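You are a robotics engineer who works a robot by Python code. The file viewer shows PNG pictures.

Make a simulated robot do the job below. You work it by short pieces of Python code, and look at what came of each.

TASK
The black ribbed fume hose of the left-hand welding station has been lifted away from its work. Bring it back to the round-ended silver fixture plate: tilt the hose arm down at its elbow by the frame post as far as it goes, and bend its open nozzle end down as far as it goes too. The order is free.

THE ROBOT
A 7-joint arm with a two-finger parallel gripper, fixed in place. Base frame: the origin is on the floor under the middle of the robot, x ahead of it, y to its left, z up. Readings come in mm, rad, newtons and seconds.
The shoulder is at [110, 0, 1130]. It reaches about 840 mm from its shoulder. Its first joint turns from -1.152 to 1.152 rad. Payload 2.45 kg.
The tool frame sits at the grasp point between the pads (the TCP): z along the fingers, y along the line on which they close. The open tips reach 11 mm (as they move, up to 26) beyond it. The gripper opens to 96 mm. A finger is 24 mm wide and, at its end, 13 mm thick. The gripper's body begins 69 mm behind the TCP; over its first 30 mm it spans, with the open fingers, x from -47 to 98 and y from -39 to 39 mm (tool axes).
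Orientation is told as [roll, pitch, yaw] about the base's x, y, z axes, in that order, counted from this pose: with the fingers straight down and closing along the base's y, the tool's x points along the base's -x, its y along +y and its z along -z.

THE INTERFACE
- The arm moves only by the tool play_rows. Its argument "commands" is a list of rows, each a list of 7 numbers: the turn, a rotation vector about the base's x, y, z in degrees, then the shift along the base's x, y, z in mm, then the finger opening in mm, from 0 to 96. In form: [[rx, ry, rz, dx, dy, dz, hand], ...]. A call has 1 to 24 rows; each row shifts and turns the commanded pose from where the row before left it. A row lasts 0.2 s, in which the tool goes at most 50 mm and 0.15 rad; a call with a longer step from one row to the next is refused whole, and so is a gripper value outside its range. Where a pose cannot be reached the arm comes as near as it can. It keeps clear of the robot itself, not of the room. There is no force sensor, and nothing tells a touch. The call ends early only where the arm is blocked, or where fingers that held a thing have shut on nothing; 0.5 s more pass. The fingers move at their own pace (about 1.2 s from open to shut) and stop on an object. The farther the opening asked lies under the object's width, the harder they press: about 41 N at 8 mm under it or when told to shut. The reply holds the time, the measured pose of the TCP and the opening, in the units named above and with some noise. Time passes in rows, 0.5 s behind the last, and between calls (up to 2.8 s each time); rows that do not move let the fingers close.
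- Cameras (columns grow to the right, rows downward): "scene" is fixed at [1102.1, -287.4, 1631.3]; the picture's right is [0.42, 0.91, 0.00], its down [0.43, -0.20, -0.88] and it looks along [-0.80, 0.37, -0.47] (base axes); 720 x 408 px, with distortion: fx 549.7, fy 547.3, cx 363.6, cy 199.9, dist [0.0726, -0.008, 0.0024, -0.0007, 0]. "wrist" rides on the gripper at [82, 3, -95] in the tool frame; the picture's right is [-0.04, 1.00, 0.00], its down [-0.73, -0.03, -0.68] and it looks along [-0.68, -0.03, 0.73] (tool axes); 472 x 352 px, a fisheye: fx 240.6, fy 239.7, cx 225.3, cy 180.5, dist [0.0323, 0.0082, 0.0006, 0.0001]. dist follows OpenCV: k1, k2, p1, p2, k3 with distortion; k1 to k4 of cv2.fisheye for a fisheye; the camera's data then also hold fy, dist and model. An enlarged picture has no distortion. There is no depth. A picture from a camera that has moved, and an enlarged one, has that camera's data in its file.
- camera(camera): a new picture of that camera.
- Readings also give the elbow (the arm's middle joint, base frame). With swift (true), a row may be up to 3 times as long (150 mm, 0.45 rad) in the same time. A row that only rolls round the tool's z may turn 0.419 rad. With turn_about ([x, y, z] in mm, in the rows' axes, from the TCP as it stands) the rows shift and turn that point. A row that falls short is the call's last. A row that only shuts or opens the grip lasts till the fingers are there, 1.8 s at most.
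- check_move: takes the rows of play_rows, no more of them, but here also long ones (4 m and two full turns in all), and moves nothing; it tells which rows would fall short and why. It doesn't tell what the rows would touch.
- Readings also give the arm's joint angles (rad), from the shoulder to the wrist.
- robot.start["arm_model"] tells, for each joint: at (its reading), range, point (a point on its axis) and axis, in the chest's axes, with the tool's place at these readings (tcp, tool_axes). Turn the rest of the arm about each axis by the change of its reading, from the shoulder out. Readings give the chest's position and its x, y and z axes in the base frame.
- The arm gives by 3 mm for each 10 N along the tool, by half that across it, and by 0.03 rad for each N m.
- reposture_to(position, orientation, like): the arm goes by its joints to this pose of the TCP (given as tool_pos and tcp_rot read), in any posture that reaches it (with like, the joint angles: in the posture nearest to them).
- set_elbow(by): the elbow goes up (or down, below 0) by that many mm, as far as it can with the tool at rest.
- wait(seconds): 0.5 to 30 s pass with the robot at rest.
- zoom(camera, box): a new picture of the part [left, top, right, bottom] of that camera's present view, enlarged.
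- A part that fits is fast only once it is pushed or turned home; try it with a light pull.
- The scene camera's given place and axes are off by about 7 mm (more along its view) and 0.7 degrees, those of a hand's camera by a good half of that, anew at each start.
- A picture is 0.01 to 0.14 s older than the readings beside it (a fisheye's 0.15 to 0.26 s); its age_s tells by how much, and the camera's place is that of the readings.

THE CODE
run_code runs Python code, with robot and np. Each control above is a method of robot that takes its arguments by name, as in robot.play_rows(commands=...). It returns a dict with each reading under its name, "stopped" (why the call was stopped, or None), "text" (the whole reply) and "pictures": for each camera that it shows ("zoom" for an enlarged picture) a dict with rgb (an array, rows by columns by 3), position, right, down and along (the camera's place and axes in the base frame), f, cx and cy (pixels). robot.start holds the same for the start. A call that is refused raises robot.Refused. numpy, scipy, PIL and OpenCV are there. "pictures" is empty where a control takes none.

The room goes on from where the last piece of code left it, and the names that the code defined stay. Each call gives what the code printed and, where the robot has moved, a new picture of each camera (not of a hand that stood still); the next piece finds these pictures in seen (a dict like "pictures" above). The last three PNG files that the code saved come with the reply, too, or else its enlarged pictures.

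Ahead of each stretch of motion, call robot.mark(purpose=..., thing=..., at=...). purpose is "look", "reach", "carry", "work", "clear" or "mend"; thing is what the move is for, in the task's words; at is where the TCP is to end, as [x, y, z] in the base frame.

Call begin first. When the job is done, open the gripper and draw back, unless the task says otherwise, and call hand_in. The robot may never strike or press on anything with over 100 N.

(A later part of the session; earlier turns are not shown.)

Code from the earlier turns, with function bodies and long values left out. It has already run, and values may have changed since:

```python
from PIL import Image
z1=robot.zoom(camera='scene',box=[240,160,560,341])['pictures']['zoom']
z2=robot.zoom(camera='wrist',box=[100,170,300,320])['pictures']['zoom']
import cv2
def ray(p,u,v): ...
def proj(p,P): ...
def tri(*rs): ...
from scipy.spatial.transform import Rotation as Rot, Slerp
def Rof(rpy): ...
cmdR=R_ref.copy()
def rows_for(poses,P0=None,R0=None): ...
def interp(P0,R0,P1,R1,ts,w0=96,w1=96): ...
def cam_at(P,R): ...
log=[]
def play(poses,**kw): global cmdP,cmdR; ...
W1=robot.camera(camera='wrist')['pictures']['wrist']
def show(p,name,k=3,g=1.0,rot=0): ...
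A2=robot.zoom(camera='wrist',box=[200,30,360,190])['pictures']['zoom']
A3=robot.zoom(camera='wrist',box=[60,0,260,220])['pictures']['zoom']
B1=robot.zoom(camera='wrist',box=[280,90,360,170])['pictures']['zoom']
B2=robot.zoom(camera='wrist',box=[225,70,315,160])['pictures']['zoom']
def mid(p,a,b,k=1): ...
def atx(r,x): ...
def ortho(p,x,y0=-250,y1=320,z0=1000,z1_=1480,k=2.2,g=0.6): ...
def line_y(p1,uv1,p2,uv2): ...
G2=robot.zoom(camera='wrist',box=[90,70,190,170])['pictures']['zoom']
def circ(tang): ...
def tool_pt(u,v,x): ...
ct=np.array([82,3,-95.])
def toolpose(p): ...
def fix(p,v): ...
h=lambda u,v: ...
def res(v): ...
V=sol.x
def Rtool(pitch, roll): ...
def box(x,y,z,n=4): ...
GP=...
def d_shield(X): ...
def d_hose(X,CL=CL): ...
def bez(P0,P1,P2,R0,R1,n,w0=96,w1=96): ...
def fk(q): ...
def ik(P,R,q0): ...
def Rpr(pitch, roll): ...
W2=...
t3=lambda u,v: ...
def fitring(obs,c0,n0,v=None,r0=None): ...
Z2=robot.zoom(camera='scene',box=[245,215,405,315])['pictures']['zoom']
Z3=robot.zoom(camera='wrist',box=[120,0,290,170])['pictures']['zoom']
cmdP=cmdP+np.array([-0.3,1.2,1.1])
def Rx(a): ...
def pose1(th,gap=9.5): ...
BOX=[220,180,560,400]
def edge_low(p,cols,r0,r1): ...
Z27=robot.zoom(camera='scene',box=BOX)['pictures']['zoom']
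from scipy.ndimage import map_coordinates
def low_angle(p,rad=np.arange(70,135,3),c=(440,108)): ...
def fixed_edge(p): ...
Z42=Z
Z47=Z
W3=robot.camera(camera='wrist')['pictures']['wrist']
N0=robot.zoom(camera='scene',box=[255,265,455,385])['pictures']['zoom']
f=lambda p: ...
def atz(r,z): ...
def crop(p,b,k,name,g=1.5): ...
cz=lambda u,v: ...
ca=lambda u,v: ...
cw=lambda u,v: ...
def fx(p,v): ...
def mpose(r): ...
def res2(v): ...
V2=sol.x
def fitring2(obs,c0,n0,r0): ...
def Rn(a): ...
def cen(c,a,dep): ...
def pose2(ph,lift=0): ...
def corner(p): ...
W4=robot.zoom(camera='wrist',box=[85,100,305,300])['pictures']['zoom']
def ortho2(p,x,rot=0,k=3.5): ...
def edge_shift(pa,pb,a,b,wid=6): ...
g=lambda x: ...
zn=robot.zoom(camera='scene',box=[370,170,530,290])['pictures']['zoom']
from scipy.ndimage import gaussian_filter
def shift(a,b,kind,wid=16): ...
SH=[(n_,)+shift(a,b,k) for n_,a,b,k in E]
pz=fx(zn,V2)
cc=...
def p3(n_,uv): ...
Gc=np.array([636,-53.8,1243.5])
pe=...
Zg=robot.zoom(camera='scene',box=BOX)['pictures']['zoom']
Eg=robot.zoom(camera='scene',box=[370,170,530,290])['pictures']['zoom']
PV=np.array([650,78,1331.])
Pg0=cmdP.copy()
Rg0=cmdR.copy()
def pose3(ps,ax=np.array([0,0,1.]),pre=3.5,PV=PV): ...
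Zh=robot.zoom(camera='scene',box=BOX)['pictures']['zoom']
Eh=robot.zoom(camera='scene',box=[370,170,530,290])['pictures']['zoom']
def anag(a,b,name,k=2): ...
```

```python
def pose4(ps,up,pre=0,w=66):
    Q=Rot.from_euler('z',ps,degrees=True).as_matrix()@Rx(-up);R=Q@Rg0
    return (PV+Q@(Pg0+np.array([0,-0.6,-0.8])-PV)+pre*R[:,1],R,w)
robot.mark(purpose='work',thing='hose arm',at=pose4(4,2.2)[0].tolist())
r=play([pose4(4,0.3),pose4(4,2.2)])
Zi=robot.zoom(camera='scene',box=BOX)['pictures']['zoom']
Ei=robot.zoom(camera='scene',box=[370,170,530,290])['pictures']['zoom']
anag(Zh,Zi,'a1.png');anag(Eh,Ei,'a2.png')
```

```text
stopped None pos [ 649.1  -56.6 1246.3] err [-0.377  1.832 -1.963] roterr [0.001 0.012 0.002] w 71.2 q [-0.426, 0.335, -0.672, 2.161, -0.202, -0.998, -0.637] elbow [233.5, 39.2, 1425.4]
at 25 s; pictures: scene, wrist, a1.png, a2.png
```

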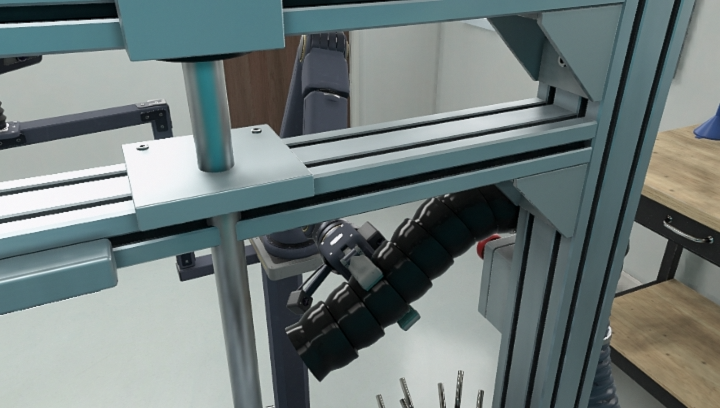

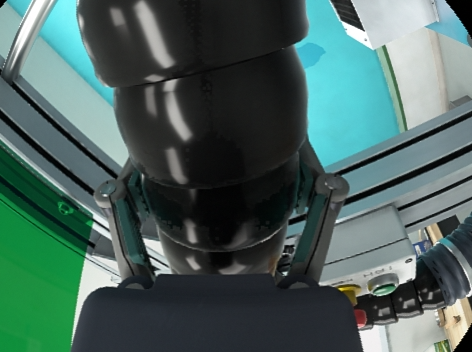

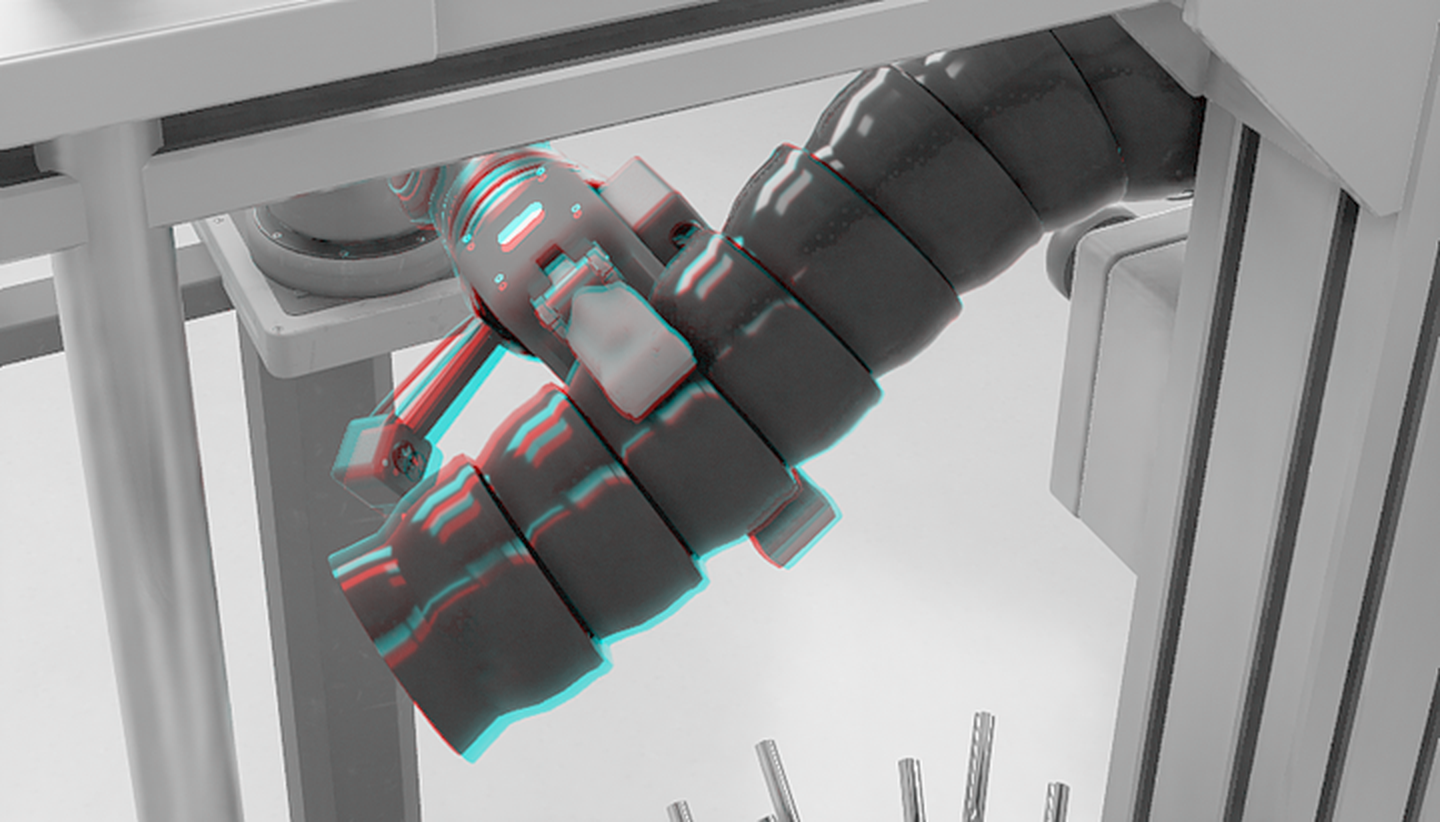

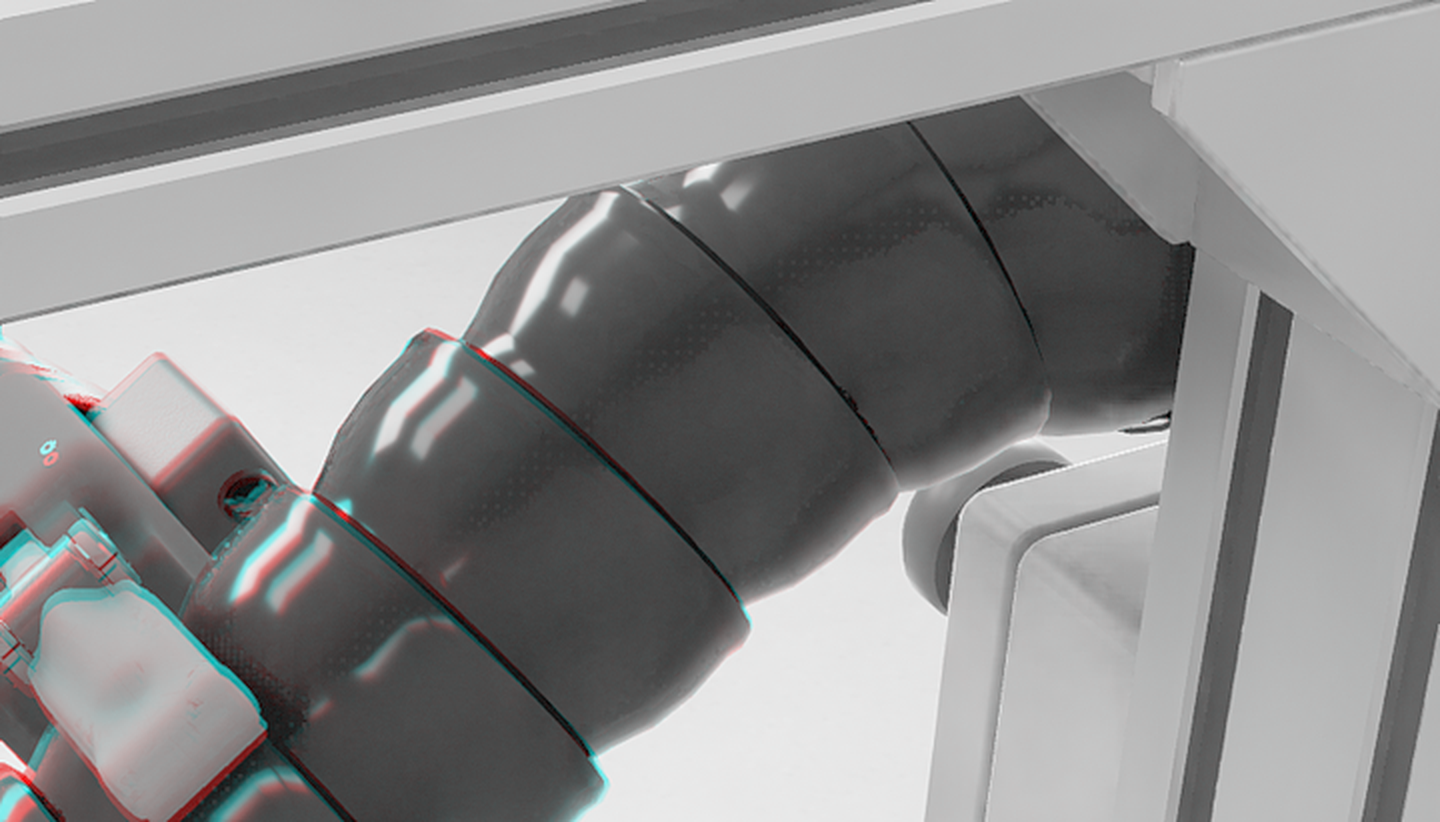

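```python
import time;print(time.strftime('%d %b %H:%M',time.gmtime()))
print([list(l[2]['pictures'].keys()) for l in log][:6],len(log))
def wpic(i):
    p=dict(log[i][2]['pictures']['wrist']);return p
ims=[log[i][2]['pictures']['wrist']['rgb'] for i in (1,2,3,5,8,12,14,19,20)]
Image.fromarray(np.vstack([np.hstack(ims[k:k+3]) for k in(0,3,6)])).save('a1.png')
```

```text
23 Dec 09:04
[[], [], [], [], [], []] 22
Traceback (most recent call last):
  File "code39", line 6, in <module>
    ims=[log[i][2]['pictures']['wrist']['rgb'] for i in (1,2,3,5,8,12,14,19,20)]
         ~~~~~~~~~~~~~~~~~~~~~^^^^^^^^^
KeyError: 'wrist'
at 25 s; pictures: none, as the robot has not moved
```

```python
import os
print(sorted(os.listdir('.')))
print([k for k,v in list(globals().items()) if isinstance(v,dict) and 'rgb' in v])
```

```text
['.link', '.mark', '.new', '.shown', 'a1.png', 'a2.png', 'a3.png', 'g250.png', 'g370.png', 'now.json', 'o.png', 'pics', 'printed.txt', 'scene0.png', 'w1.png', 'w2.png', 'w3.png', 'wrist0.png', 'z1.png', 'z2.png', 'z3.png']
['p', 'z1', 'z2', 'z3', 'S0', 'W0', 'W1', 'A1', 'A2', 'A3', 'B1', 'B2', 'B3', 'G1', 'G2', 'F1', 'F2', 'W2', 'Z2', 'Z3', 'Z', 'Sx', 'Z27', 'Z42', 'Z47', 'W3', 'N0', 'N1', 'N2', 'N', 'W4', 'N4', 'pp', 'E1', 'E2', 'W5', 'z1n', 'U', 'zn', 'pz', 'Zg', 'Eg', 'Zh', 'Eh', 'Zi', 'Ei']
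at 25 s; pictures: none, as the robot has not moved
```

```python
fs=sorted(os.listdir('pics'));print(len(fs),fs)
```

```text
180 ['000_scene.json', '000_scene.png', '000_wrist.json', '000_wrist.png', '001_scene.json', '001_scene.png', '001_wrist.json', '001_wrist.png', '002_zoom.json', '002_zoom.png', '003_zoom.json', '003_zoom.png', '004_zoom.json', '004_zoom.png', '005_zoom.json', '005_zoom.png', '006_zoom.json', '006_zoom.png', '008_scene.json', '008_scene.png', '008_wrist.json', '008_wrist.png', '010_wrist.json', '010_wrist.png', '011_scene.json', '011_scene.png', '011_wrist.json', '011_wrist.png', '012_zoom.json', '012_zoom.png', '013_zoom.json', '013_zoom.png', '014_zoom.json', '014_zoom.png', '015_zoom.json', '015_zoom.png', '016_zoom.json', '016_zoom.png', '017_zoom.json', '017_zoom.png', '018_zoom.json', '018_zoom.png', '019_zoom.json', '019_zoom.png', '020_zoom.json', '020_zoom.png', '021_zoom.json', '021_zoom.png', '023_scene.json', '023_scene.png', '023_wrist.json', '023_wrist.png', '025_scene.json', '025_scene.png', '025_wrist.json', '025_wrist.png', '028_wrist.json', '028_wrist.png', '029_scene.json', '029_scene.png', '029_wrist.json', '029_wrist.png', '030_zoom.json', '030_zoom.png', '031_zoom.json', '031_zoom.png', '035_zoom.json', '035_zoom.png', '036_scene.json', '036_scene.png', '036_wrist.json', '036_wrist.png', '038_scene.json', '038_scene.png', '039_zoom.json', '039_zoom.png', '040_scene.json', '040_scene.png', '040_wrist.json', '040_wrist.png', '042_zoom.json', '042_zoom.png', '043_scene.json', '043_scene.png', '043_wrist.json', '043_wrist.png', '045_zoom.json', '045_zoom.png', '047_zoom.json', '047_zoom.png', '049_zoom.json', '049_zoom.png', '051_zoom.json', '051_zoom.png', '053_zoom.json', '053_zoom.png', '055_zoom.json', '055_zoom.png', '056_scene.json',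 '056_scene.png', '056_wrist.json', '056_wrist.png', '058_zoom.json', '058_zoom.png', '060_zoom.json', '060_zoom.png', '061_scene.json', '061_scene.png', '061_wrist.json', '061_wrist.png', '062_wrist.json', '062_wrist.png', '063_zoom.json', '063_zoom.png', '066_zoom.json', '066_zoom.png', '067_zoom.json', '067_zoom.png', '069_zoom.json', '069_zoom.png', '070_scene.json', '070_scene.png', '070_wrist.json', '070_wrist.png', '072_zoom.json', '072_zoom.png', '073_scene.json', '073_scene.png', '073_wrist.json', '073_wrist.png', '074_zoom.json', '074_zoom.png', '076_zoom.json', '076_zoom.png', '077_scene.json', '077_scene.png', '077_wrist.json', '077_wrist.png', '078_zoom.json', '078_zoom.png', '079_zoom.json', '079_zoom.png', '081_zoom.json', '081_zoom.png', '082_zoom.json', '082_zoom.png', '083_scene.json', '083_scene.png', '083_wrist.json', '083_wrist.png', '084_zoom.json', '084_zoom.png', '085_zoom.json', '085_zoom.png', '086_zoom.json', '086_zoom.png', '089_zoom.json', '089_zoom.png', '090_zoom.json', '090_zoom.png', '091_scene.json', '091_scene.png', '091_wrist.json', '091_wrist.png', '093_zoom.json', '093_zoom.png', '094_zoom.json', '094_zoom.png', '095_scene.json', '095_scene.png', '095_wrist.json', '095_wrist.png', '097_zoom.json', '097_zoom.png', '098_zoom.json', '098_zoom.png', '099_scene.json', '099_scene.png', '099_wrist.json', '099_wrist.png']
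at 25 s; pictures: none, as the robot has not moved
```

```python
import json
print(open('pics/036_wrist.json').read()[:600])
def load(n):
    p={k:(np.array(v) if isinstance(v,list) else v) for k,v in json.load(open(f'pics/{n}.json')).items()}
    p['rgb']=np.array(Image.open(f'pics/{n}.png').convert('RGB'));return p
# segment profile from the scene's side view of the end segment
pp_=fx(N0,V2);c0=np.array([636.6,-108.6,1208.4]);n0=np.array([0,-np.cos(.44),-np.sin(.44)])
for u in [(732,597),(722,609),(690,630),(650,653),(612,674),(575,684),(541,693),(505,730),(474,762),(482,220),(470,228),(430,252),(385,286),(355,320),(330,358),(290,384),(240,403)]:
    o,d=ray(pp_,*h(*u));X,_=tri((o,d),(c0,n0));print(round((X-c0)@n0,1),round(2*_[0],1),end=' | ')
```

```text
{"position": [549.2, -191.0, 1256.3], "right": [0.4322, -0.0528, -0.9003], "down": [-0.5795, 0.7487, -0.322], "along": [0.691, 0.6608, 0.2929], "f": 240.6, "cx": 225.3, "cy": 180.5, "fy": 239.7, "dist": [0.0323, 0.0082, 0.0006, 0.0001], "model": "fisheye", "age_s": 0.179}
0.7 36.0 | 3.1 36.6 | 9.3 36.4 | 16.7 35.6 | 23.6 34.8 | 29.5 32.6 | 34.8 30.6 | 42.9 32.0 | 49.7 33.2 | 0.1 38.0 | 2.5 38.0 | 10.2 38.6 | 19.4 38.2 | 26.6 36.4 | 33.4 33.6 | 41.1 34.0 | 49.5 36.0 |
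at 25 s; pictures: none, as the robot has not moved
```

```python
PROF=np.array([(0,36.3),(1.5,37.3),(10,37.4),(18,36.8),(25,35.5),(30,33.7),(34,32),(42,33),(50,34.6)])
names=['f0','a1','a2','s5','s4','s3','s2','s1']
seg0=np.array([[648,113,1335,0,.05],[648,77,1331,-.25,.45],[640,44,1315,-.15,.6],[633,11,1292.3,-.1,-.02],[630,-26,1293,-.1,-.06],[627,-62,1295.3,-.08,-.13],[624,-97,1300.5,-.07,-.2],[621,-131.5,1307.5,-.07,-.29]])
def wl(n,i):
    p=load(n) if isinstance(n,str) else dict(n)
    q=robot.start['joint angles'] if i<0 else log[i][2]['joint angles']
    P,R,_=fk(q);p['position']=P+R@ct
    for j,k in enumerate(('right','down','along')): p[k]=R@Ctn[:,j]
    return p
Ctn=np.mean([fk(log[i][2]['joint angles'])[1].T@np.array([p['right'],p['down'],p['along']]).T for p,i in[(W1,0),(W2,1),(load('036_wrist'),3),(load('043_wrist'),5),(load('056_wrist'),11),(W3,13),(load('070_wrist'),15)]],0);Ctn=Rot.from_matrix(Ctn).as_matrix()
FR=[(wl(z2,-1),0,0),(wl(A3,0),0,1),(wl(G2,0),0,1),(wl(B2,0),0,1),(wl(B1,0),0,1),(wl(W2,1),0,2),(wl(Z3,1),0,2),(wl('036_wrist',3),0,3),(z1,0,-1),(Z2,0,-1),(load('006_zoom'),0,-1),
(wl('043_wrist',5),1,4),(Z27,1,-1),(wl('056_wrist',11),2,5),(Z42,2,-1),(wl(W3,13),3,6),(Z47,3,-1),(N0,3,-1),(zn,3,-1),(wl(W4,16),3,7),(wl('091_wrist',19),3,8),(wl('095_wrist',20),4,9),(Zh,4,-1),(Eh,4,-1)]
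# x: 0-11 cams, 12-51 segs, 52-53 yaw pivot, 54-55 yaw1,yaw2, 56-57 tilt axis (y,z), 58-59 tilt pivot (y,z), 60-62 tilts, 63 radius scale, 64-65 yaw axis lean, 66.. frames
x0=np.r_[V2[:12],seg0.ravel(),648,75,.03,.09,-.15,0,3,1292,.39,.70,.74,1,0,0,np.zeros(60)]
def cam(x,F):
    p,_,j=F;q=fix(p,x)
    if j>=0:
        e=x[66+6*j:72+6*j];dR=Rot.from_rotvec(e[3:]).as_matrix();q['position']=q['position']+e[:3]
        for k in('right','down','along'): q[k]=dR@q[k]
    return q
def segs_at(x,st):
    S=x[12:52].reshape(8,5);c=S[:,:3].copy();n=np.stack([np.sin(S[:,3])*np.cos(S[:,4]),-np.cos(S[:,3])*np.cos(S[:,4]),-np.sin(S[:,4])],1)
    if st>0:
        ax=np.array([1,x[56],x[57]]);Q=Rot.from_rotvec(ax/np.linalg.norm(ax)*x[59+min(st,3)]).as_matrix();pv=np.array([633,x[58],x[59]])
        c[3:]=pv+(c[3:]-pv)@Q.T;n[3:]=n[3:]@Q.T
        ax=np.array([x[64],x[65],1]);Q=Rot.from_rotvec(ax/np.linalg.norm(ax)*(x[55] if st==4 else x[54])).as_matrix();pv=np.array([x[52],x[53],1331])
        c[1:]=pv+(c[1:]-pv)@Q.T;n[1:]=n[1:]@Q.T
    return c,n
def surf(x,st,k,t,ph_):
    c,n=segs_at(x,st);a=np.cross(n,[1,0,0]);a/=np.linalg.norm(a,axis=1)[:,None];b=np.cross(n,a)
    rr=np.interp(t,*PROF.T)*x[63];rad=np.cos(ph_)[:,None]*a[k]+np.sin(ph_)[:,None]*b[k]
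    return c[k]+t[:,None]*n[k]+rr[:,None]*rad
from scipy.spatial import cKDTree
def match(x,F,wmm):
    q=cam(x,F);H,Wd=q['rgb'].shape[:2];ts=np.r_[0,1.5,np.arange(3,50.1,1.)];phs=np.linspace(0,2*np.pi,240,endpoint=False)
    K,T,PH=np.meshgrid(np.arange(8),ts,phs,indexing='ij');X=surf(x,F[1],K.ravel(),T.ravel(),PH.ravel());uv=proj(q,X)
    ok=((X-q['position'])@q['along']>20).reshape(K.shape)
    m=np.zeros((H*3,Wd*3),np.uint8);U=uv.reshape(*K.shape,2)
    for k in range(8):
        for j in range(len(ts)):
            if ok[k,j].all(): cv2.fillPoly(m,[np.round(np.clip(U[k,j],-3000,3000)*3+1).astype(np.int32)],1)
    m=cv2.morphologyEx(m,cv2.MORPH_CLOSE,np.ones((15,15),np.uint8))
    g=q['rgb'].astype(float).max(2);tree=cKDTree(uv);out=[]
    for cn in cv2.findContours(m,cv2.RETR_EXTERNAL,cv2.CHAIN_APPROX_NONE)[0]:
        cn=(cn[:,0]-1)/3.;cs=gaussian_filter(cn,(8,0),mode='wrap')
        for i in range(0,len(cn),18):
            p=cs[i];t=cs[(i+3)%len(cn)]-cs[i-3]
            if not(8<p[0]<Wd-8 and 8<p[1]<H-8) or np.linalg.norm(t)==0: continue
            nn=np.array([-t[1],t[0]])/np.linalg.norm(t)
            if m[int((p[1]+2*nn[1])*3+1),int((p[0]+2*nn[0])*3+1)]: nn=-nn
            dd,j=tree.query(p)
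            sc_=np.linalg.norm(X[j]-q['position'])/q['f'];w=max(wmm/sc_,3);ss=np.arange(-w-4,w+4.01,.25)
            v=map_coordinates(g,[p[1]+ss*nn[1],p[0]+ss*nn[0]],order=1,mode='nearest');gr=gaussian_filter(v,3,order=1);gr[:16]=0;gr[-16:]=0;e=np.argmax(gr)
            if gr[e]>3 and v[max(e-16,0)]<75 and v[min(e+12,len(v)-1)]>110 and dd<3: out.append((K.ravel()[j],T.ravel()[j],PH.ravel()[j],*(p+ss[e]*nn),*nn,sc_))
    return np.array(out).reshape(-1,8)
RL=[(10,1,[(920,149),(946,196),(973,245),(996,292),(1014,336)],-3),(10,2,[(671,214),(721,266),(768,325),(816,381),(854,433)],-3),
(3,2,[(668,462),(620,553),(540,665),(460,752)],0),(4,1,[(375,345),(383,410),(372,480),(255,715),(200,762)],0),(4,0,[(535,370),(553,450),(556,560)],0),
(2,7,[(505,400),(530,510),(575,620),(630,710)],0),(2,6,[(740,335),(762,450),(800,570),(840,660)],0),(3,3,[(358,280),(367,400),(364,520)],0),(3,4,[(40,230),(62,420),(80,640)],0)]
def ringm(x):
    out={}
    phs=np.linspace(0,2*np.pi,720,endpoint=False)
    for fi,k,us,off in RL:
        q=cam(x,FR[fi]);X=surf(x,FR[fi][1],np.full(720,k),np.zeros(720),phs);uv=proj(q,X);dist=np.linalg.norm(X-q['position'],axis=1)
        for u in us:
            u=np.array(h(u[0]+off,u[1]));j=np.argmin(np.linalg.norm(uv-u,axis=1)+1e3*(dist>np.median(dist)+5));t=uv[(j+1)%720]-uv[j-1];nn=np.array([-t[1],t[0]])/np.linalg.norm(t)
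            out.setdefault(fi,[]).extend([(k,0,phs[j],*u,*nn,dist[j]/q['f'])]*3)
    return out
def resid(x,MM):
    out=[(x[:3]-V[:3])/1.5,(x[3:6]-V[3:6])/.006,x[6:9]/8,x[9:12]/.012,x[66:]/np.tile([.5]*3+[.002]*3,10),(x[12:52]-seg0.ravel())/np.tile([15,8,15,.3,.3],8),x[64:66]/.3,(x[52:54]-[648,75])/30]
    for F,M in zip(FR,MM):
        if len(M): out.append(((proj(cam(x,F),surf(x,F[1],M[:,0].astype(int),M[:,1],M[:,2]))-M[:,3:5])*M[:,5:7]).sum(1)*M[:,7]/0.6*M[:,8])
    return np.concatenate(out)
x=x0.copy();t0=time.time()
def iterate(x,ws):
    for wmm in ws:
        MM=[match(x,F,wmm) for F in FR];rm=ringm(x)
        MM=[np.vstack([M,np.array(rm[i])]) if i in rm else M for i,M in enumerate(MM)];MM=[np.c_[M,np.ones(len(M))] for M in MM]
        for it in range(2):
            for F,M in zip(FR,MM):
                if len(M):
                    e=((proj(cam(x,F),surf(x,F[1],M[:,0].astype(int),M[:,1],M[:,2]))-M[:,3:5])*M[:,5:7]).sum(1)*M[:,7];M[:,8]=1/np.sqrt(1+(e/(wmm/4))**2)
            r0=resid(x,MM);Jm=np.stack([(resid(x+1e-5*np.eye(len(x))[i],MM)-r0)/1e-5 for i in range(len(x))],1)
            x=x-np.linalg.lstsq(Jm,r0,rcond=None)[0]
        print(wmm,len(r0),np.sqrt(np.mean(r0**2))*.6,time.time()-t0)
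    return x,Jm,MM
x,Jm,MM=iterate(x,[8,5])
```

```text
8 2041 1.2932949586340514 2.0947275161743164
5 2074 0.7474058998082271 4.150098085403442
at 25 s; pictures: none, as the robot has not moved
```

```python
t0=time.time();x,Jm,MM=iterate(x,[4,2.5,2,1.5])
sd=np.sqrt(np.diag(np.linalg.inv(Jm.T@Jm)))
print('cams',x[:12]);print('yaw piv',x[52:54],sd[52:54],'yaws',np.degrees(x[54:56]),'lean',x[64:66],sd[64:66]);print('tilt axis',np.degrees(np.arctan(x[56:58])),np.degrees(sd[56:58]),'piv',x[58:60],'tilts',np.degrees(x[60:63]),'rs',x[63])
for st in(0,3):
    c,n=segs_at(x,st)
    for k in range(8): print(st,names[k],c[k].round(1),'heading',round(np.degrees(np.arctan2(n[k,0],-n[k,1])),1),'down',round(np.degrees(-np.arcsin(n[k,2])),1),'sd',np.degrees(sd[15+5*k:17+5*k]).round(1), '' if k==7 else (np.linalg.norm(c[k+1]-c[k]).round(1),np.degrees(np.arctan2((c[k+1]-c[k])[0],-(c[k+1]-c[k])[1])).round(1)))
print(x[66:].reshape(10,6))
```

```text
4 2023 0.4628616878668587 2.071531057357788
2.5 2005 0.3271721064134021 4.125521659851074
2 1987 0.27751482002339356 6.136607885360718
1.5 1959 0.2315455332254824 8.103831768035889
cams [-1.087  1.682 -3.463 -0.003  0.008  0.005 -7.743 -6.06   6.591 -0.002
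  0.001 -0.006]
yaw piv [651.929 100.563] [3.944 4.411] yaws [1.8   4.853] lean [0.029 0.097] [0.044 0.216]
tilt axis [-25.815  -1.057] [2.973 0.757] piv [   1.818 1287.72 ] tilts [26.254 42.981 45.373] rs 1.0155769979398959
0 f0 [ 655.   114.  1332.1] heading -3.7 down 1.8 sd [1.7 0.8] (np.float64(36.7), np.float64(-18.0))
0 a1 [ 643.7   79.2 1330.3] heading -27.9 down 34.1 sd [0.9 0.4] (np.float64(45.3), np.float64(-19.7))
0 a2 [ 629.6   39.8 1313. ] heading -4.8 down 35.1 sd [0.4 0.4] (np.float64(38.0), np.float64(-2.8))
0 s5 [ 628.2   11.1 1288.1] heading -5.2 down -3.1 sd [0.5 0.5] (np.float64(36.4), np.float64(-5.2))
0 s4 [ 624.9  -25.  1290.2] heading -2.7 down -4.2 sd [0.4 0.3] (np.float64(36.1), np.float64(-3.0))
0 s3 [ 623.   -61.  1292.4] heading -3.4 down -8.1 sd [0.8 0.5] (np.float64(36.5), np.float64(-4.0))
0 s2 [ 620.5  -97.2 1296.9] heading -3.5 down -12.6 sd [0.4 0.4] (np.float64(36.5), np.float64(-4.3))
0 s1 [ 617.8 -132.8 1304.6] heading -5.7 down -15.4 sd [0.3 0.2] 
3 f0 [ 655.   114.  1332.1] heading -3.7 down 1.8 sd [1.7 0.8] (np.float64(36.7), np.float64(-16.9))
3 a1 [ 644.3   78.9 1330.3] heading -26.2 down 34.1 sd [0.9 0.4] (np.float64(45.3), np.float64(-17.9))
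3 a2 [ 631.4   39.1 1313. ] heading -3.1 down 35.2 sd [0.4 0.4] (np.float64(36.8), np.float64(-2.5))
3 s5 [ 630.1    8.5 1292.5] heading 1.8 down 39.0 sd [0.5 0.5] (np.float64(36.4), np.float64(1.7))
3 s4 [ 630.9  -19.7 1269.7] heading 4.4 down 37.2 sd [0.4 0.3] (np.float64(36.1), np.float64(4.3))
3 s3 [ 633.1  -48.2 1247.5] heading 2.0 down 33.7 sd [0.8 0.5] (np.float64(36.5), np.float64(1.7))
3 s2 [ 633.9  -78.1 1226.6] heading 0.2 down 29.5 sd [0.4 0.4] (np.float64(36.5), np.float64(-0.5))
3 s1 [ 633.6 -109.7 1208.3] heading -3.1 down 27.4 sd [0.3 0.2] 
[[ 0.351  0.043  0.53   0.    -0.004  0.   ]
 [-0.279 -0.044 -1.298 -0.001  0.006 -0.001]
 [ 0.332  0.166 -0.977  0.001  0.003  0.001]
 [ 0.063 -0.759  0.55   0.001 -0.    -0.   ]
 [ 0.297 -0.091  0.049  0.     0.    -0.   ]
 [-0.162 -0.068  0.309  0.    -0.001  0.   ]
 [-0.218  0.259  0.085 -0.001 -0.     0.001]
 [-0.105  0.36   0.477  0.001 -0.001  0.001]
 [-0.165  0.134  0.021 -0.    -0.     0.   ]
 [-0.051  0.019  0.251  0.    -0.    -0.   ]]
at 25 s; pictures: none, as the robot has not moved
```

```python
def overlay(x,F,name,g=.5):
    q=cam(x,F);im=cv2.resize((255*(q['rgb']/255.)**g).astype(np.uint8),None,fx=2,fy=2,interpolation=cv2.INTER_CUBIC)
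    phs=np.linspace(0,2*np.pi,60)
    for k in range(8):
        for t,col in((0,(255,255,0)),(18,(255,0,255))):
            for u in proj(q,surf(x,F[1],np.full(60,k),np.full(60,float(t)),phs)): cv2.circle(im,tuple(int(v) for v in np.clip(u*2+.5,-9999,9999)),1,col,-1)
    Image.fromarray(im).save(name)
overlay(x,(wl(A2,0),0,1),'a1.png');overlay(x,FR[10],'a2.png')
a=A2['rgb'][170:430,130:472].astype(float);a=np.clip((a-8)/62,0,1)**.8*255
Image.fromarray(a.astype(np.uint8)).resize((342*4,260*4),Image.LANCZOS).rotate(180).save('a3.png')
```

```text
at 25 s; pictures: a1.png, a2.png, a3.png
```

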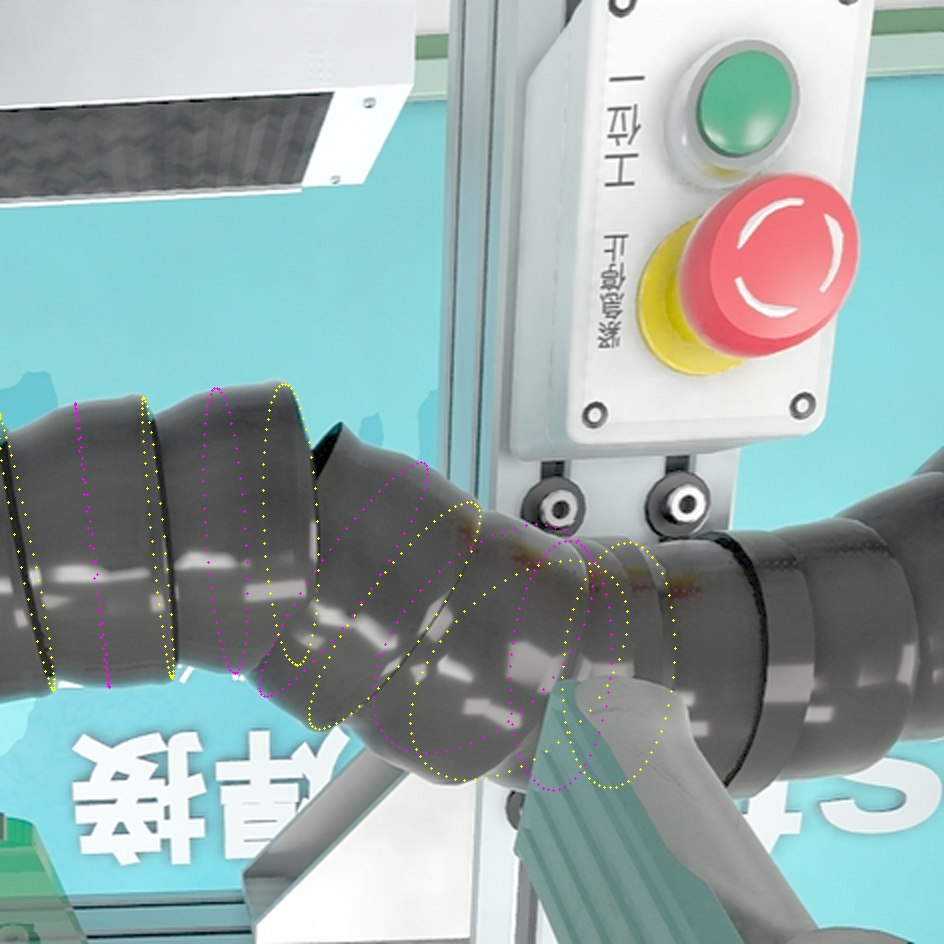

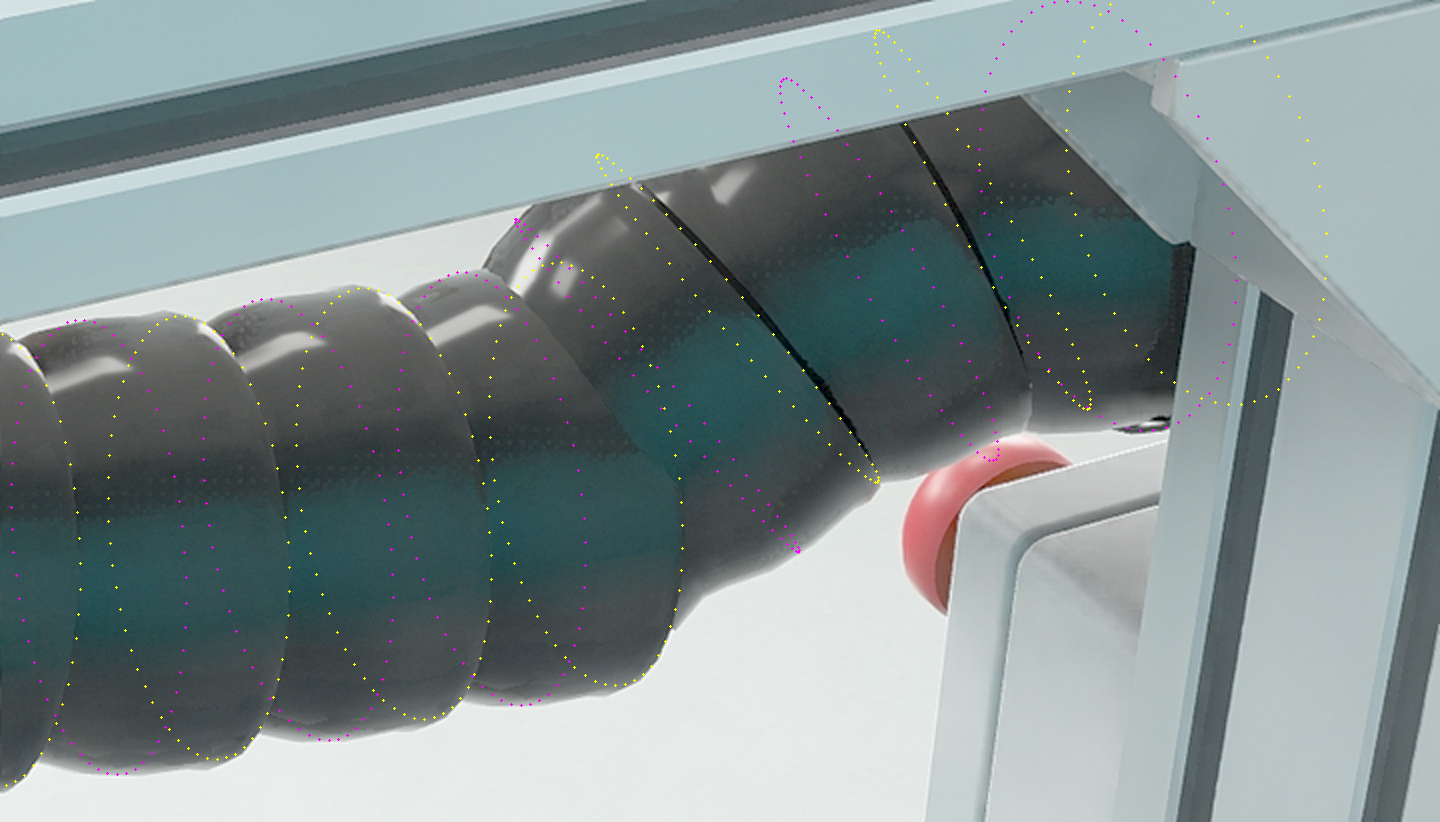

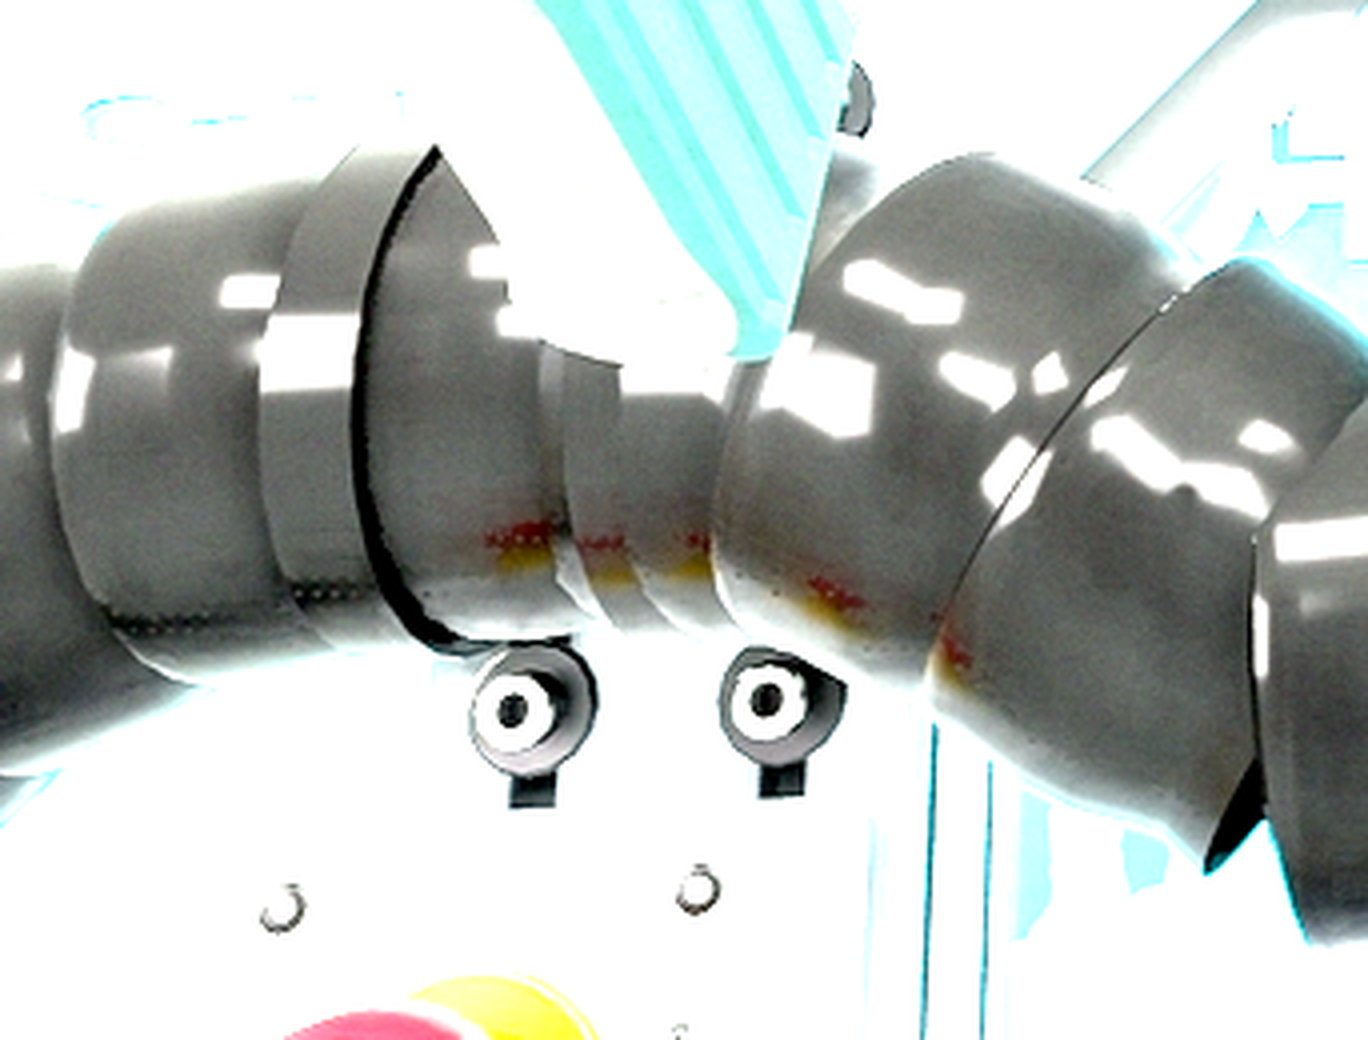

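```python
resid_old=resid
def resid(x,MM):
    c,n=segs_at(x,0);kn=c+9.4*n
    return np.r_[resid_old(x,MM),((kn[1:]-kn[:-1]-36.5*n[:-1])/0.15).ravel()]
x1=x.copy();S=x1[12:52].reshape(8,5);S[1]=[641,73,1327,-.25,.38];S[2]=[632,40,1313,-.12,.6];S[0]=[650,109,1332,-.15,.1]
x1[52:54]=[642,75]
x1,Jm,MM=iterate(x1,[5,4,3,2,1.5,1.5])
def report(x,Jm):
    sd=np.sqrt(np.diag(np.linalg.inv(Jm.T@Jm)))
    print('cams',x[:12]);print('yaw piv',x[52:54],sd[52:54],'yaws',np.degrees(x[54:56]),'lean',x[64:66],sd[64:66]);print('tilt axis',np.degrees(np.arctan(x[56:58])),np.degrees(sd[56:58]),'piv',x[58:60],'tilts',np.degrees(x[60:63]),'rs',x[63])
    for st in(0,3):
        c,n=segs_at(x,st)
        for k in range(8): print(st,names[k],c[k].round(1),'heading',round(np.degrees(np.arctan2(n[k,0],-n[k,1])),1),'down',round(np.degrees(-np.arcsin(n[k,2])),1),'sd',np.degrees(sd[15+5*k:17+5*k]).round(1))
report(x1,Jm)
overlay(x1,(wl(A2,0),0,1),'a1.png');overlay(x1,FR[10],'a2.png')
```

```text
5 2097 0.5423863174020132 41.84986734390259
4 2069 0.4176867644815421 44.00593137741089
3 2057 0.35525441868485363 46.25242495536804
2 2017 0.28356335338471683 48.50225305557251
1.5 1977 0.23866018988099913 50.7321457862854
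1.5 1973 0.23358907458710526 52.94010305404663
cams [-0.862  2.378 -3.311 -0.001  0.007  0.007 -6.104 -5.196  9.948 -0.
 -0.004 -0.002]
yaw piv [649.439  96.12 ] [3.506 3.648] yaws [1.974 4.934] lean [ 0.011 -0.03 ] [0.041 0.234]
tilt axis [-26.521  -1.83 ] [3.039 0.788] piv [   1.598 1287.933] tilts [26.588 43.493 45.874] rs 1.0190891734459029
0 f0 [ 645.   109.1 1328.1] heading -10.7 down 3.7 sd [0.9 0.6]
0 a1 [ 638.4   72.2 1329.4] heading -13.5 down 27.6 sd [0.5 0.4]
0 a2 [ 629.6   40.4 1313.3] heading -4.3 down 33.5 sd [0.4 0.4]
0 s5 [ 627.2   11.6 1287.6] heading -3.4 down -4.1 sd [0.3 0.3]
0 s4 [ 624.9  -24.7 1290.2] heading -2.5 down -4.4 sd [0.3 0.3]
0 s3 [ 623.4  -61.  1292.4] heading -3.9 down -8.1 sd [0.4 0.3]
0 s2 [ 621.   -97.3 1296.9] heading -4.1 down -12.7 sd [0.3 0.3]
0 s1 [ 618.6 -133.  1304.6] heading -5.6 down -15.4 sd [0.3 0.2]
3 f0 [ 645.   109.1 1328.1] heading -10.7 down 3.7 sd [0.9 0.6]
3 a1 [ 639.2   71.8 1329.4] heading -11.5 down 27.6 sd [0.5 0.4]
3 a2 [ 631.5   39.8 1313.2] heading -2.3 down 33.5 sd [0.4 0.4]
3 s5 [ 629.7    9.5 1292.3] heading 3.5 down 37.8 sd [0.3 0.3]
3 s4 [ 631.3  -19.2 1269.9] heading 4.4 down 37.1 sd [0.3 0.3]
3 s3 [ 633.9  -47.9 1247.6] heading 1.4 down 34.2 sd [0.4 0.3]
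3 s2 [ 634.8  -77.8 1226.5] heading -0.6 down 29.8 sd [0.3 0.3]
3 s1 [ 634.8 -109.4 1208. ] heading -3.1 down 27.7 sd [0.3 0.2]
at 25 s; pictures: a1.png, a2.png
```

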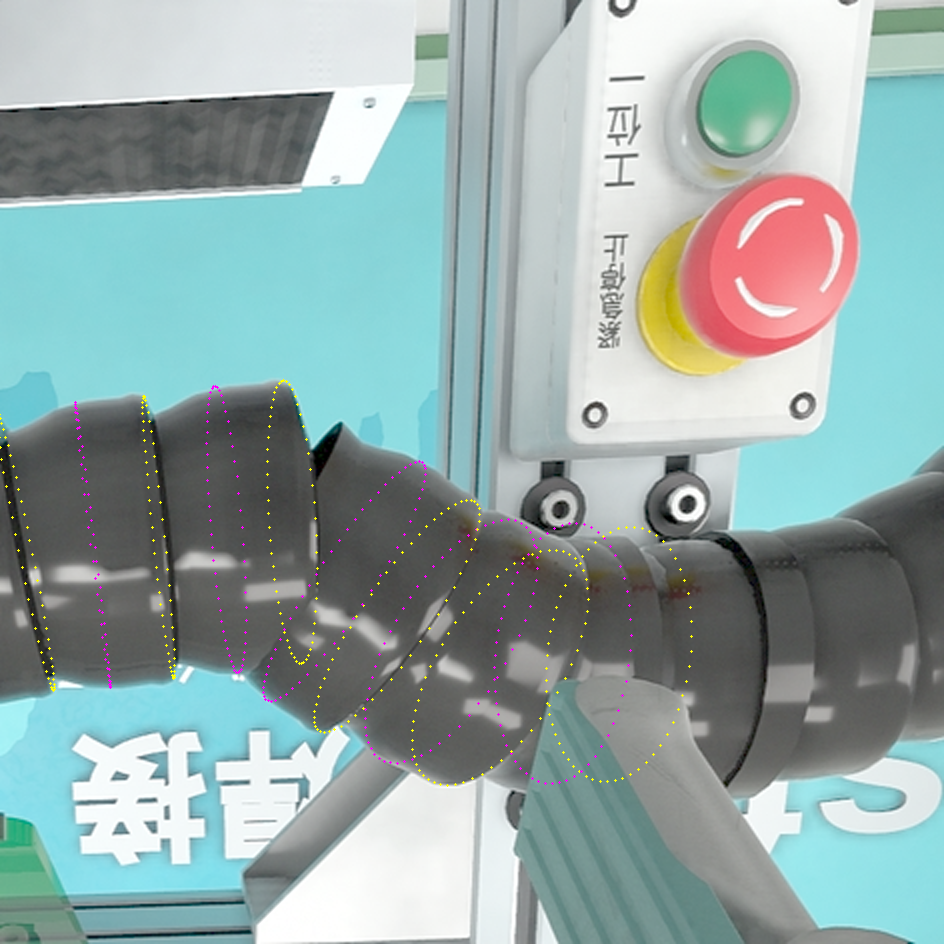

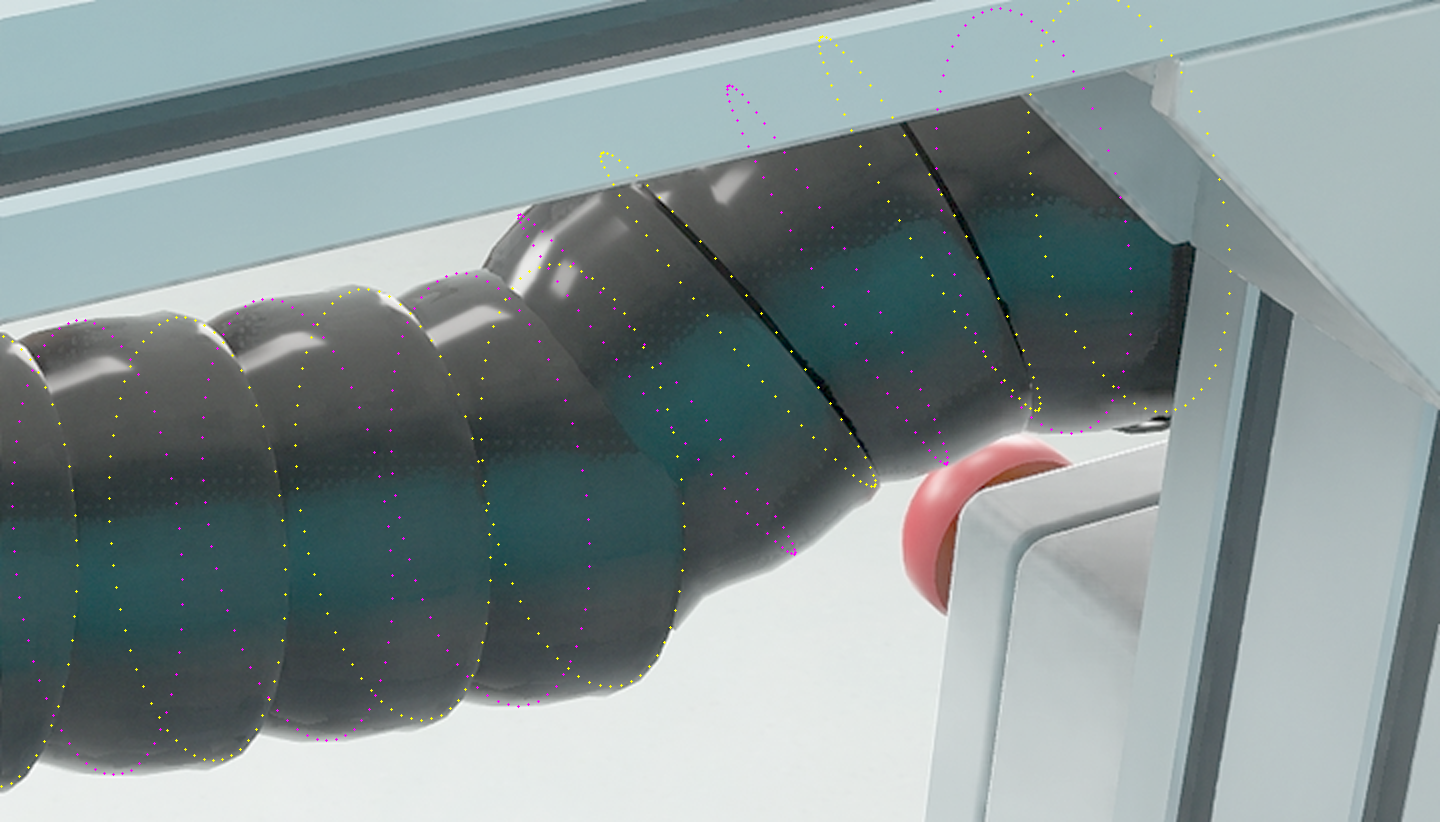

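```python
PV2=np.array([649,97,1331.]);Pb,Rb,_=pose4(4,0)
def pose5(ps,pre=2.5,w=66):
    Q=Rot.from_euler('z',ps,degrees=True).as_matrix();R=Q@Rb
    return (PV2+Q@(Pb-PV2)+pre*R[:,1],R,w)
q=np.array(log[-1][2]['joint angles'])
CAMP=box((66,100),(-18,22),(-115,-80))
for ps in range(0,45,5):
    p,R,w=pose5(ps);q=ik(p,R,q);pts=fk(q)[2]
    L=np.vstack([np.linspace(pts[4],pts[5],12),np.linspace(pts[5],pts[6],5)]);cm=p+CAMP@R.T
    print(ps,p.round(),q.round(2),'wrist',pts[5].round(),'arm-shield',round(d_shield(L)-50),'hand-shield',round(d_shield(p+GP@R.T)),'cam',cm.max(0)[0].round(),cm.min(0)[1:].round())
print(robot.check_move(commands=rows_for([pose5(t) for t in range(2,42,3)]))['text'])
```

```text
0 [ 649.  -54. 1241.] [-0.43  0.35 -0.66  2.17 -0.18 -1.02 -0.61] wrist [ 434.  -48. 1219.] arm-shield 70 hand-shield 58 cam 576.0 [-143. 1153.]
5 [ 663.  -53. 1241.] [-0.36  0.39 -0.65  2.11 -0.32 -1.05 -0.5 ] wrist [ 447.  -66. 1219.] arm-shield 68 hand-shield 57 cam 595.0 [-151. 1153.]
10 [ 676.  -51. 1241.] [-0.29  0.44 -0.64  2.04 -0.45 -1.09 -0.4 ] wrist [ 462.  -83. 1219.] arm-shield 67 hand-shield 57 cam 615.0 [-158. 1153.]
15 [ 688.  -48. 1241.] [-0.24  0.48 -0.62  1.96 -0.56 -1.14 -0.3 ] wrist [ 479.  -98. 1219.] arm-shield 66 hand-shield 59 cam 637.0 [-163. 1153.]
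20 [ 701.  -44. 1241.] [-0.19  0.54 -0.61  1.87 -0.65 -1.19 -0.22] wrist [ 497. -113. 1219.] arm-shield 55 hand-shield 63 cam 659.0 [-166. 1153.]
25 [ 713.  -39. 1241.] [-0.15  0.59 -0.6   1.78 -0.73 -1.24 -0.14] wrist [ 515. -125. 1219.] arm-shield 44 hand-shield 71 cam 680.0 [-167. 1153.]
30 [ 725.  -33. 1241.] [-0.11  0.65 -0.59  1.68 -0.8  -1.28 -0.07] wrist [ 535. -136. 1219.] arm-shield 34 hand-shield 79 cam 702.0 [-166. 1153.]
35 [ 736.  -26. 1241.] [-0.07  0.7  -0.57  1.57 -0.85 -1.33  0.  ] wrist [ 556. -145. 1219.] arm-shield 26 hand-shield 88 cam 723.0 [-163. 1153.]
40 [ 746.  -18. 1241.] [-0.04  0.76 -0.56  1.46 -0.9  -1.38  0.07] wrist [ 577. -152. 1219.] arm-shield 20 hand-shield 98 cam 744.0 [-158. 1153.]
every row is in reach
at 25 s; pictures: scene, wrist
```

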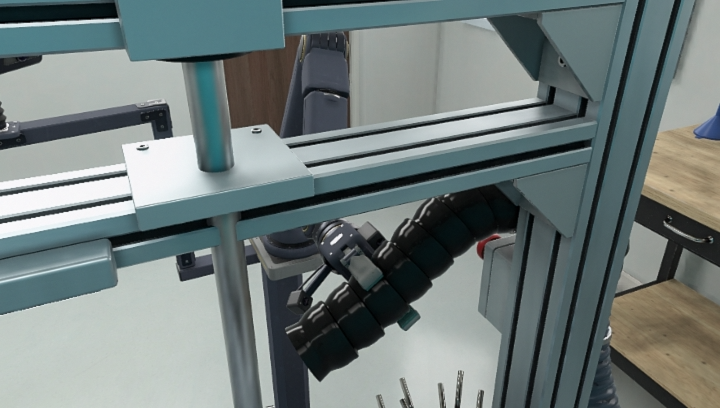

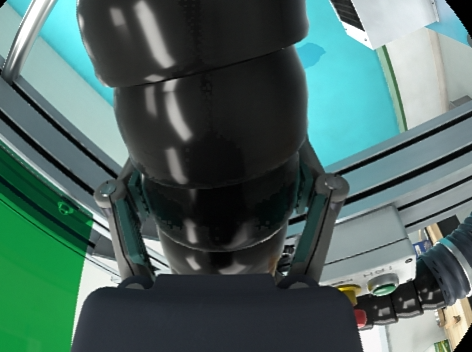

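```python
EB=[370,170,530,290]
def a2edge(p): return edge_low(p,[410,420,430],200,330).mean()
e0=a2edge(Eh);print(a2edge(Eg),e0)
robot.mark(purpose='work',thing='hose arm',at=pose5(22)[0].tolist())
r=play([pose5(1.5,0),pose5(4.5),pose5(7.5),pose5(10),pose5(12)]);ps=12
E_=robot.zoom(camera='scene',box=EB)['pictures']['zoom'];e_prev=a2edge(E_);rate=(e_prev-e0)/12
give=-(np.array(r['tool_pos'])-cmdP)@cmdR;print(ps,e_prev,rate,give)
if not r['stopped'] and give[2]<3 and abs(give[1])<5:
    for i in range(4):
        ps+=2.5;r=play([pose5(ps)])
        E_=robot.zoom(camera='scene',box=EB)['pictures']['zoom'];e=a2edge(E_);d=(e-e_prev)/rate;e_prev=e
        give=-(np.array(r['tool_pos'])-cmdP)@cmdR;print(ps,round(e,2),'moved deg',round(d,2),give)
        if r['stopped'] or d<1.3 or give[2]>5 or abs(give[1])>6: break
Z=robot.zoom(camera='scene',box=[220,185,560,408])['pictures']['zoom'];show(Z,'a1.png',2,0.6)
```

```text
263.0268602578452 272.5263695407184
stopped None pos [ 678.   -52.3 1245.4] err [-2.81  -2.005  4.305] roterr [-0.009 -0.007 -0.006] w 71.2 q [-0.269, 0.45, -0.628, 2.009, -0.494, -1.108, -0.374] elbow [267.7, 25.6, 1414.9]
12 311.0280861633633 3.2084763852204077 [1.54  4.571 2.68 ]
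stopped None pos [ 685.3  -50.9 1244.7] err [-1.905 -2.132  3.605] roterr [-0.009 -0.009 -0.007] w 71.2 q [-0.241, 0.473, -0.62, 1.97, -0.545, -1.131, -0.33] elbow [276.6, 23.8, 1406.7]
14.5 273.76 moved deg -11.61 [0.929 4.057 1.961]
at 26 s; pictures: scene, wrist, a1.png
```

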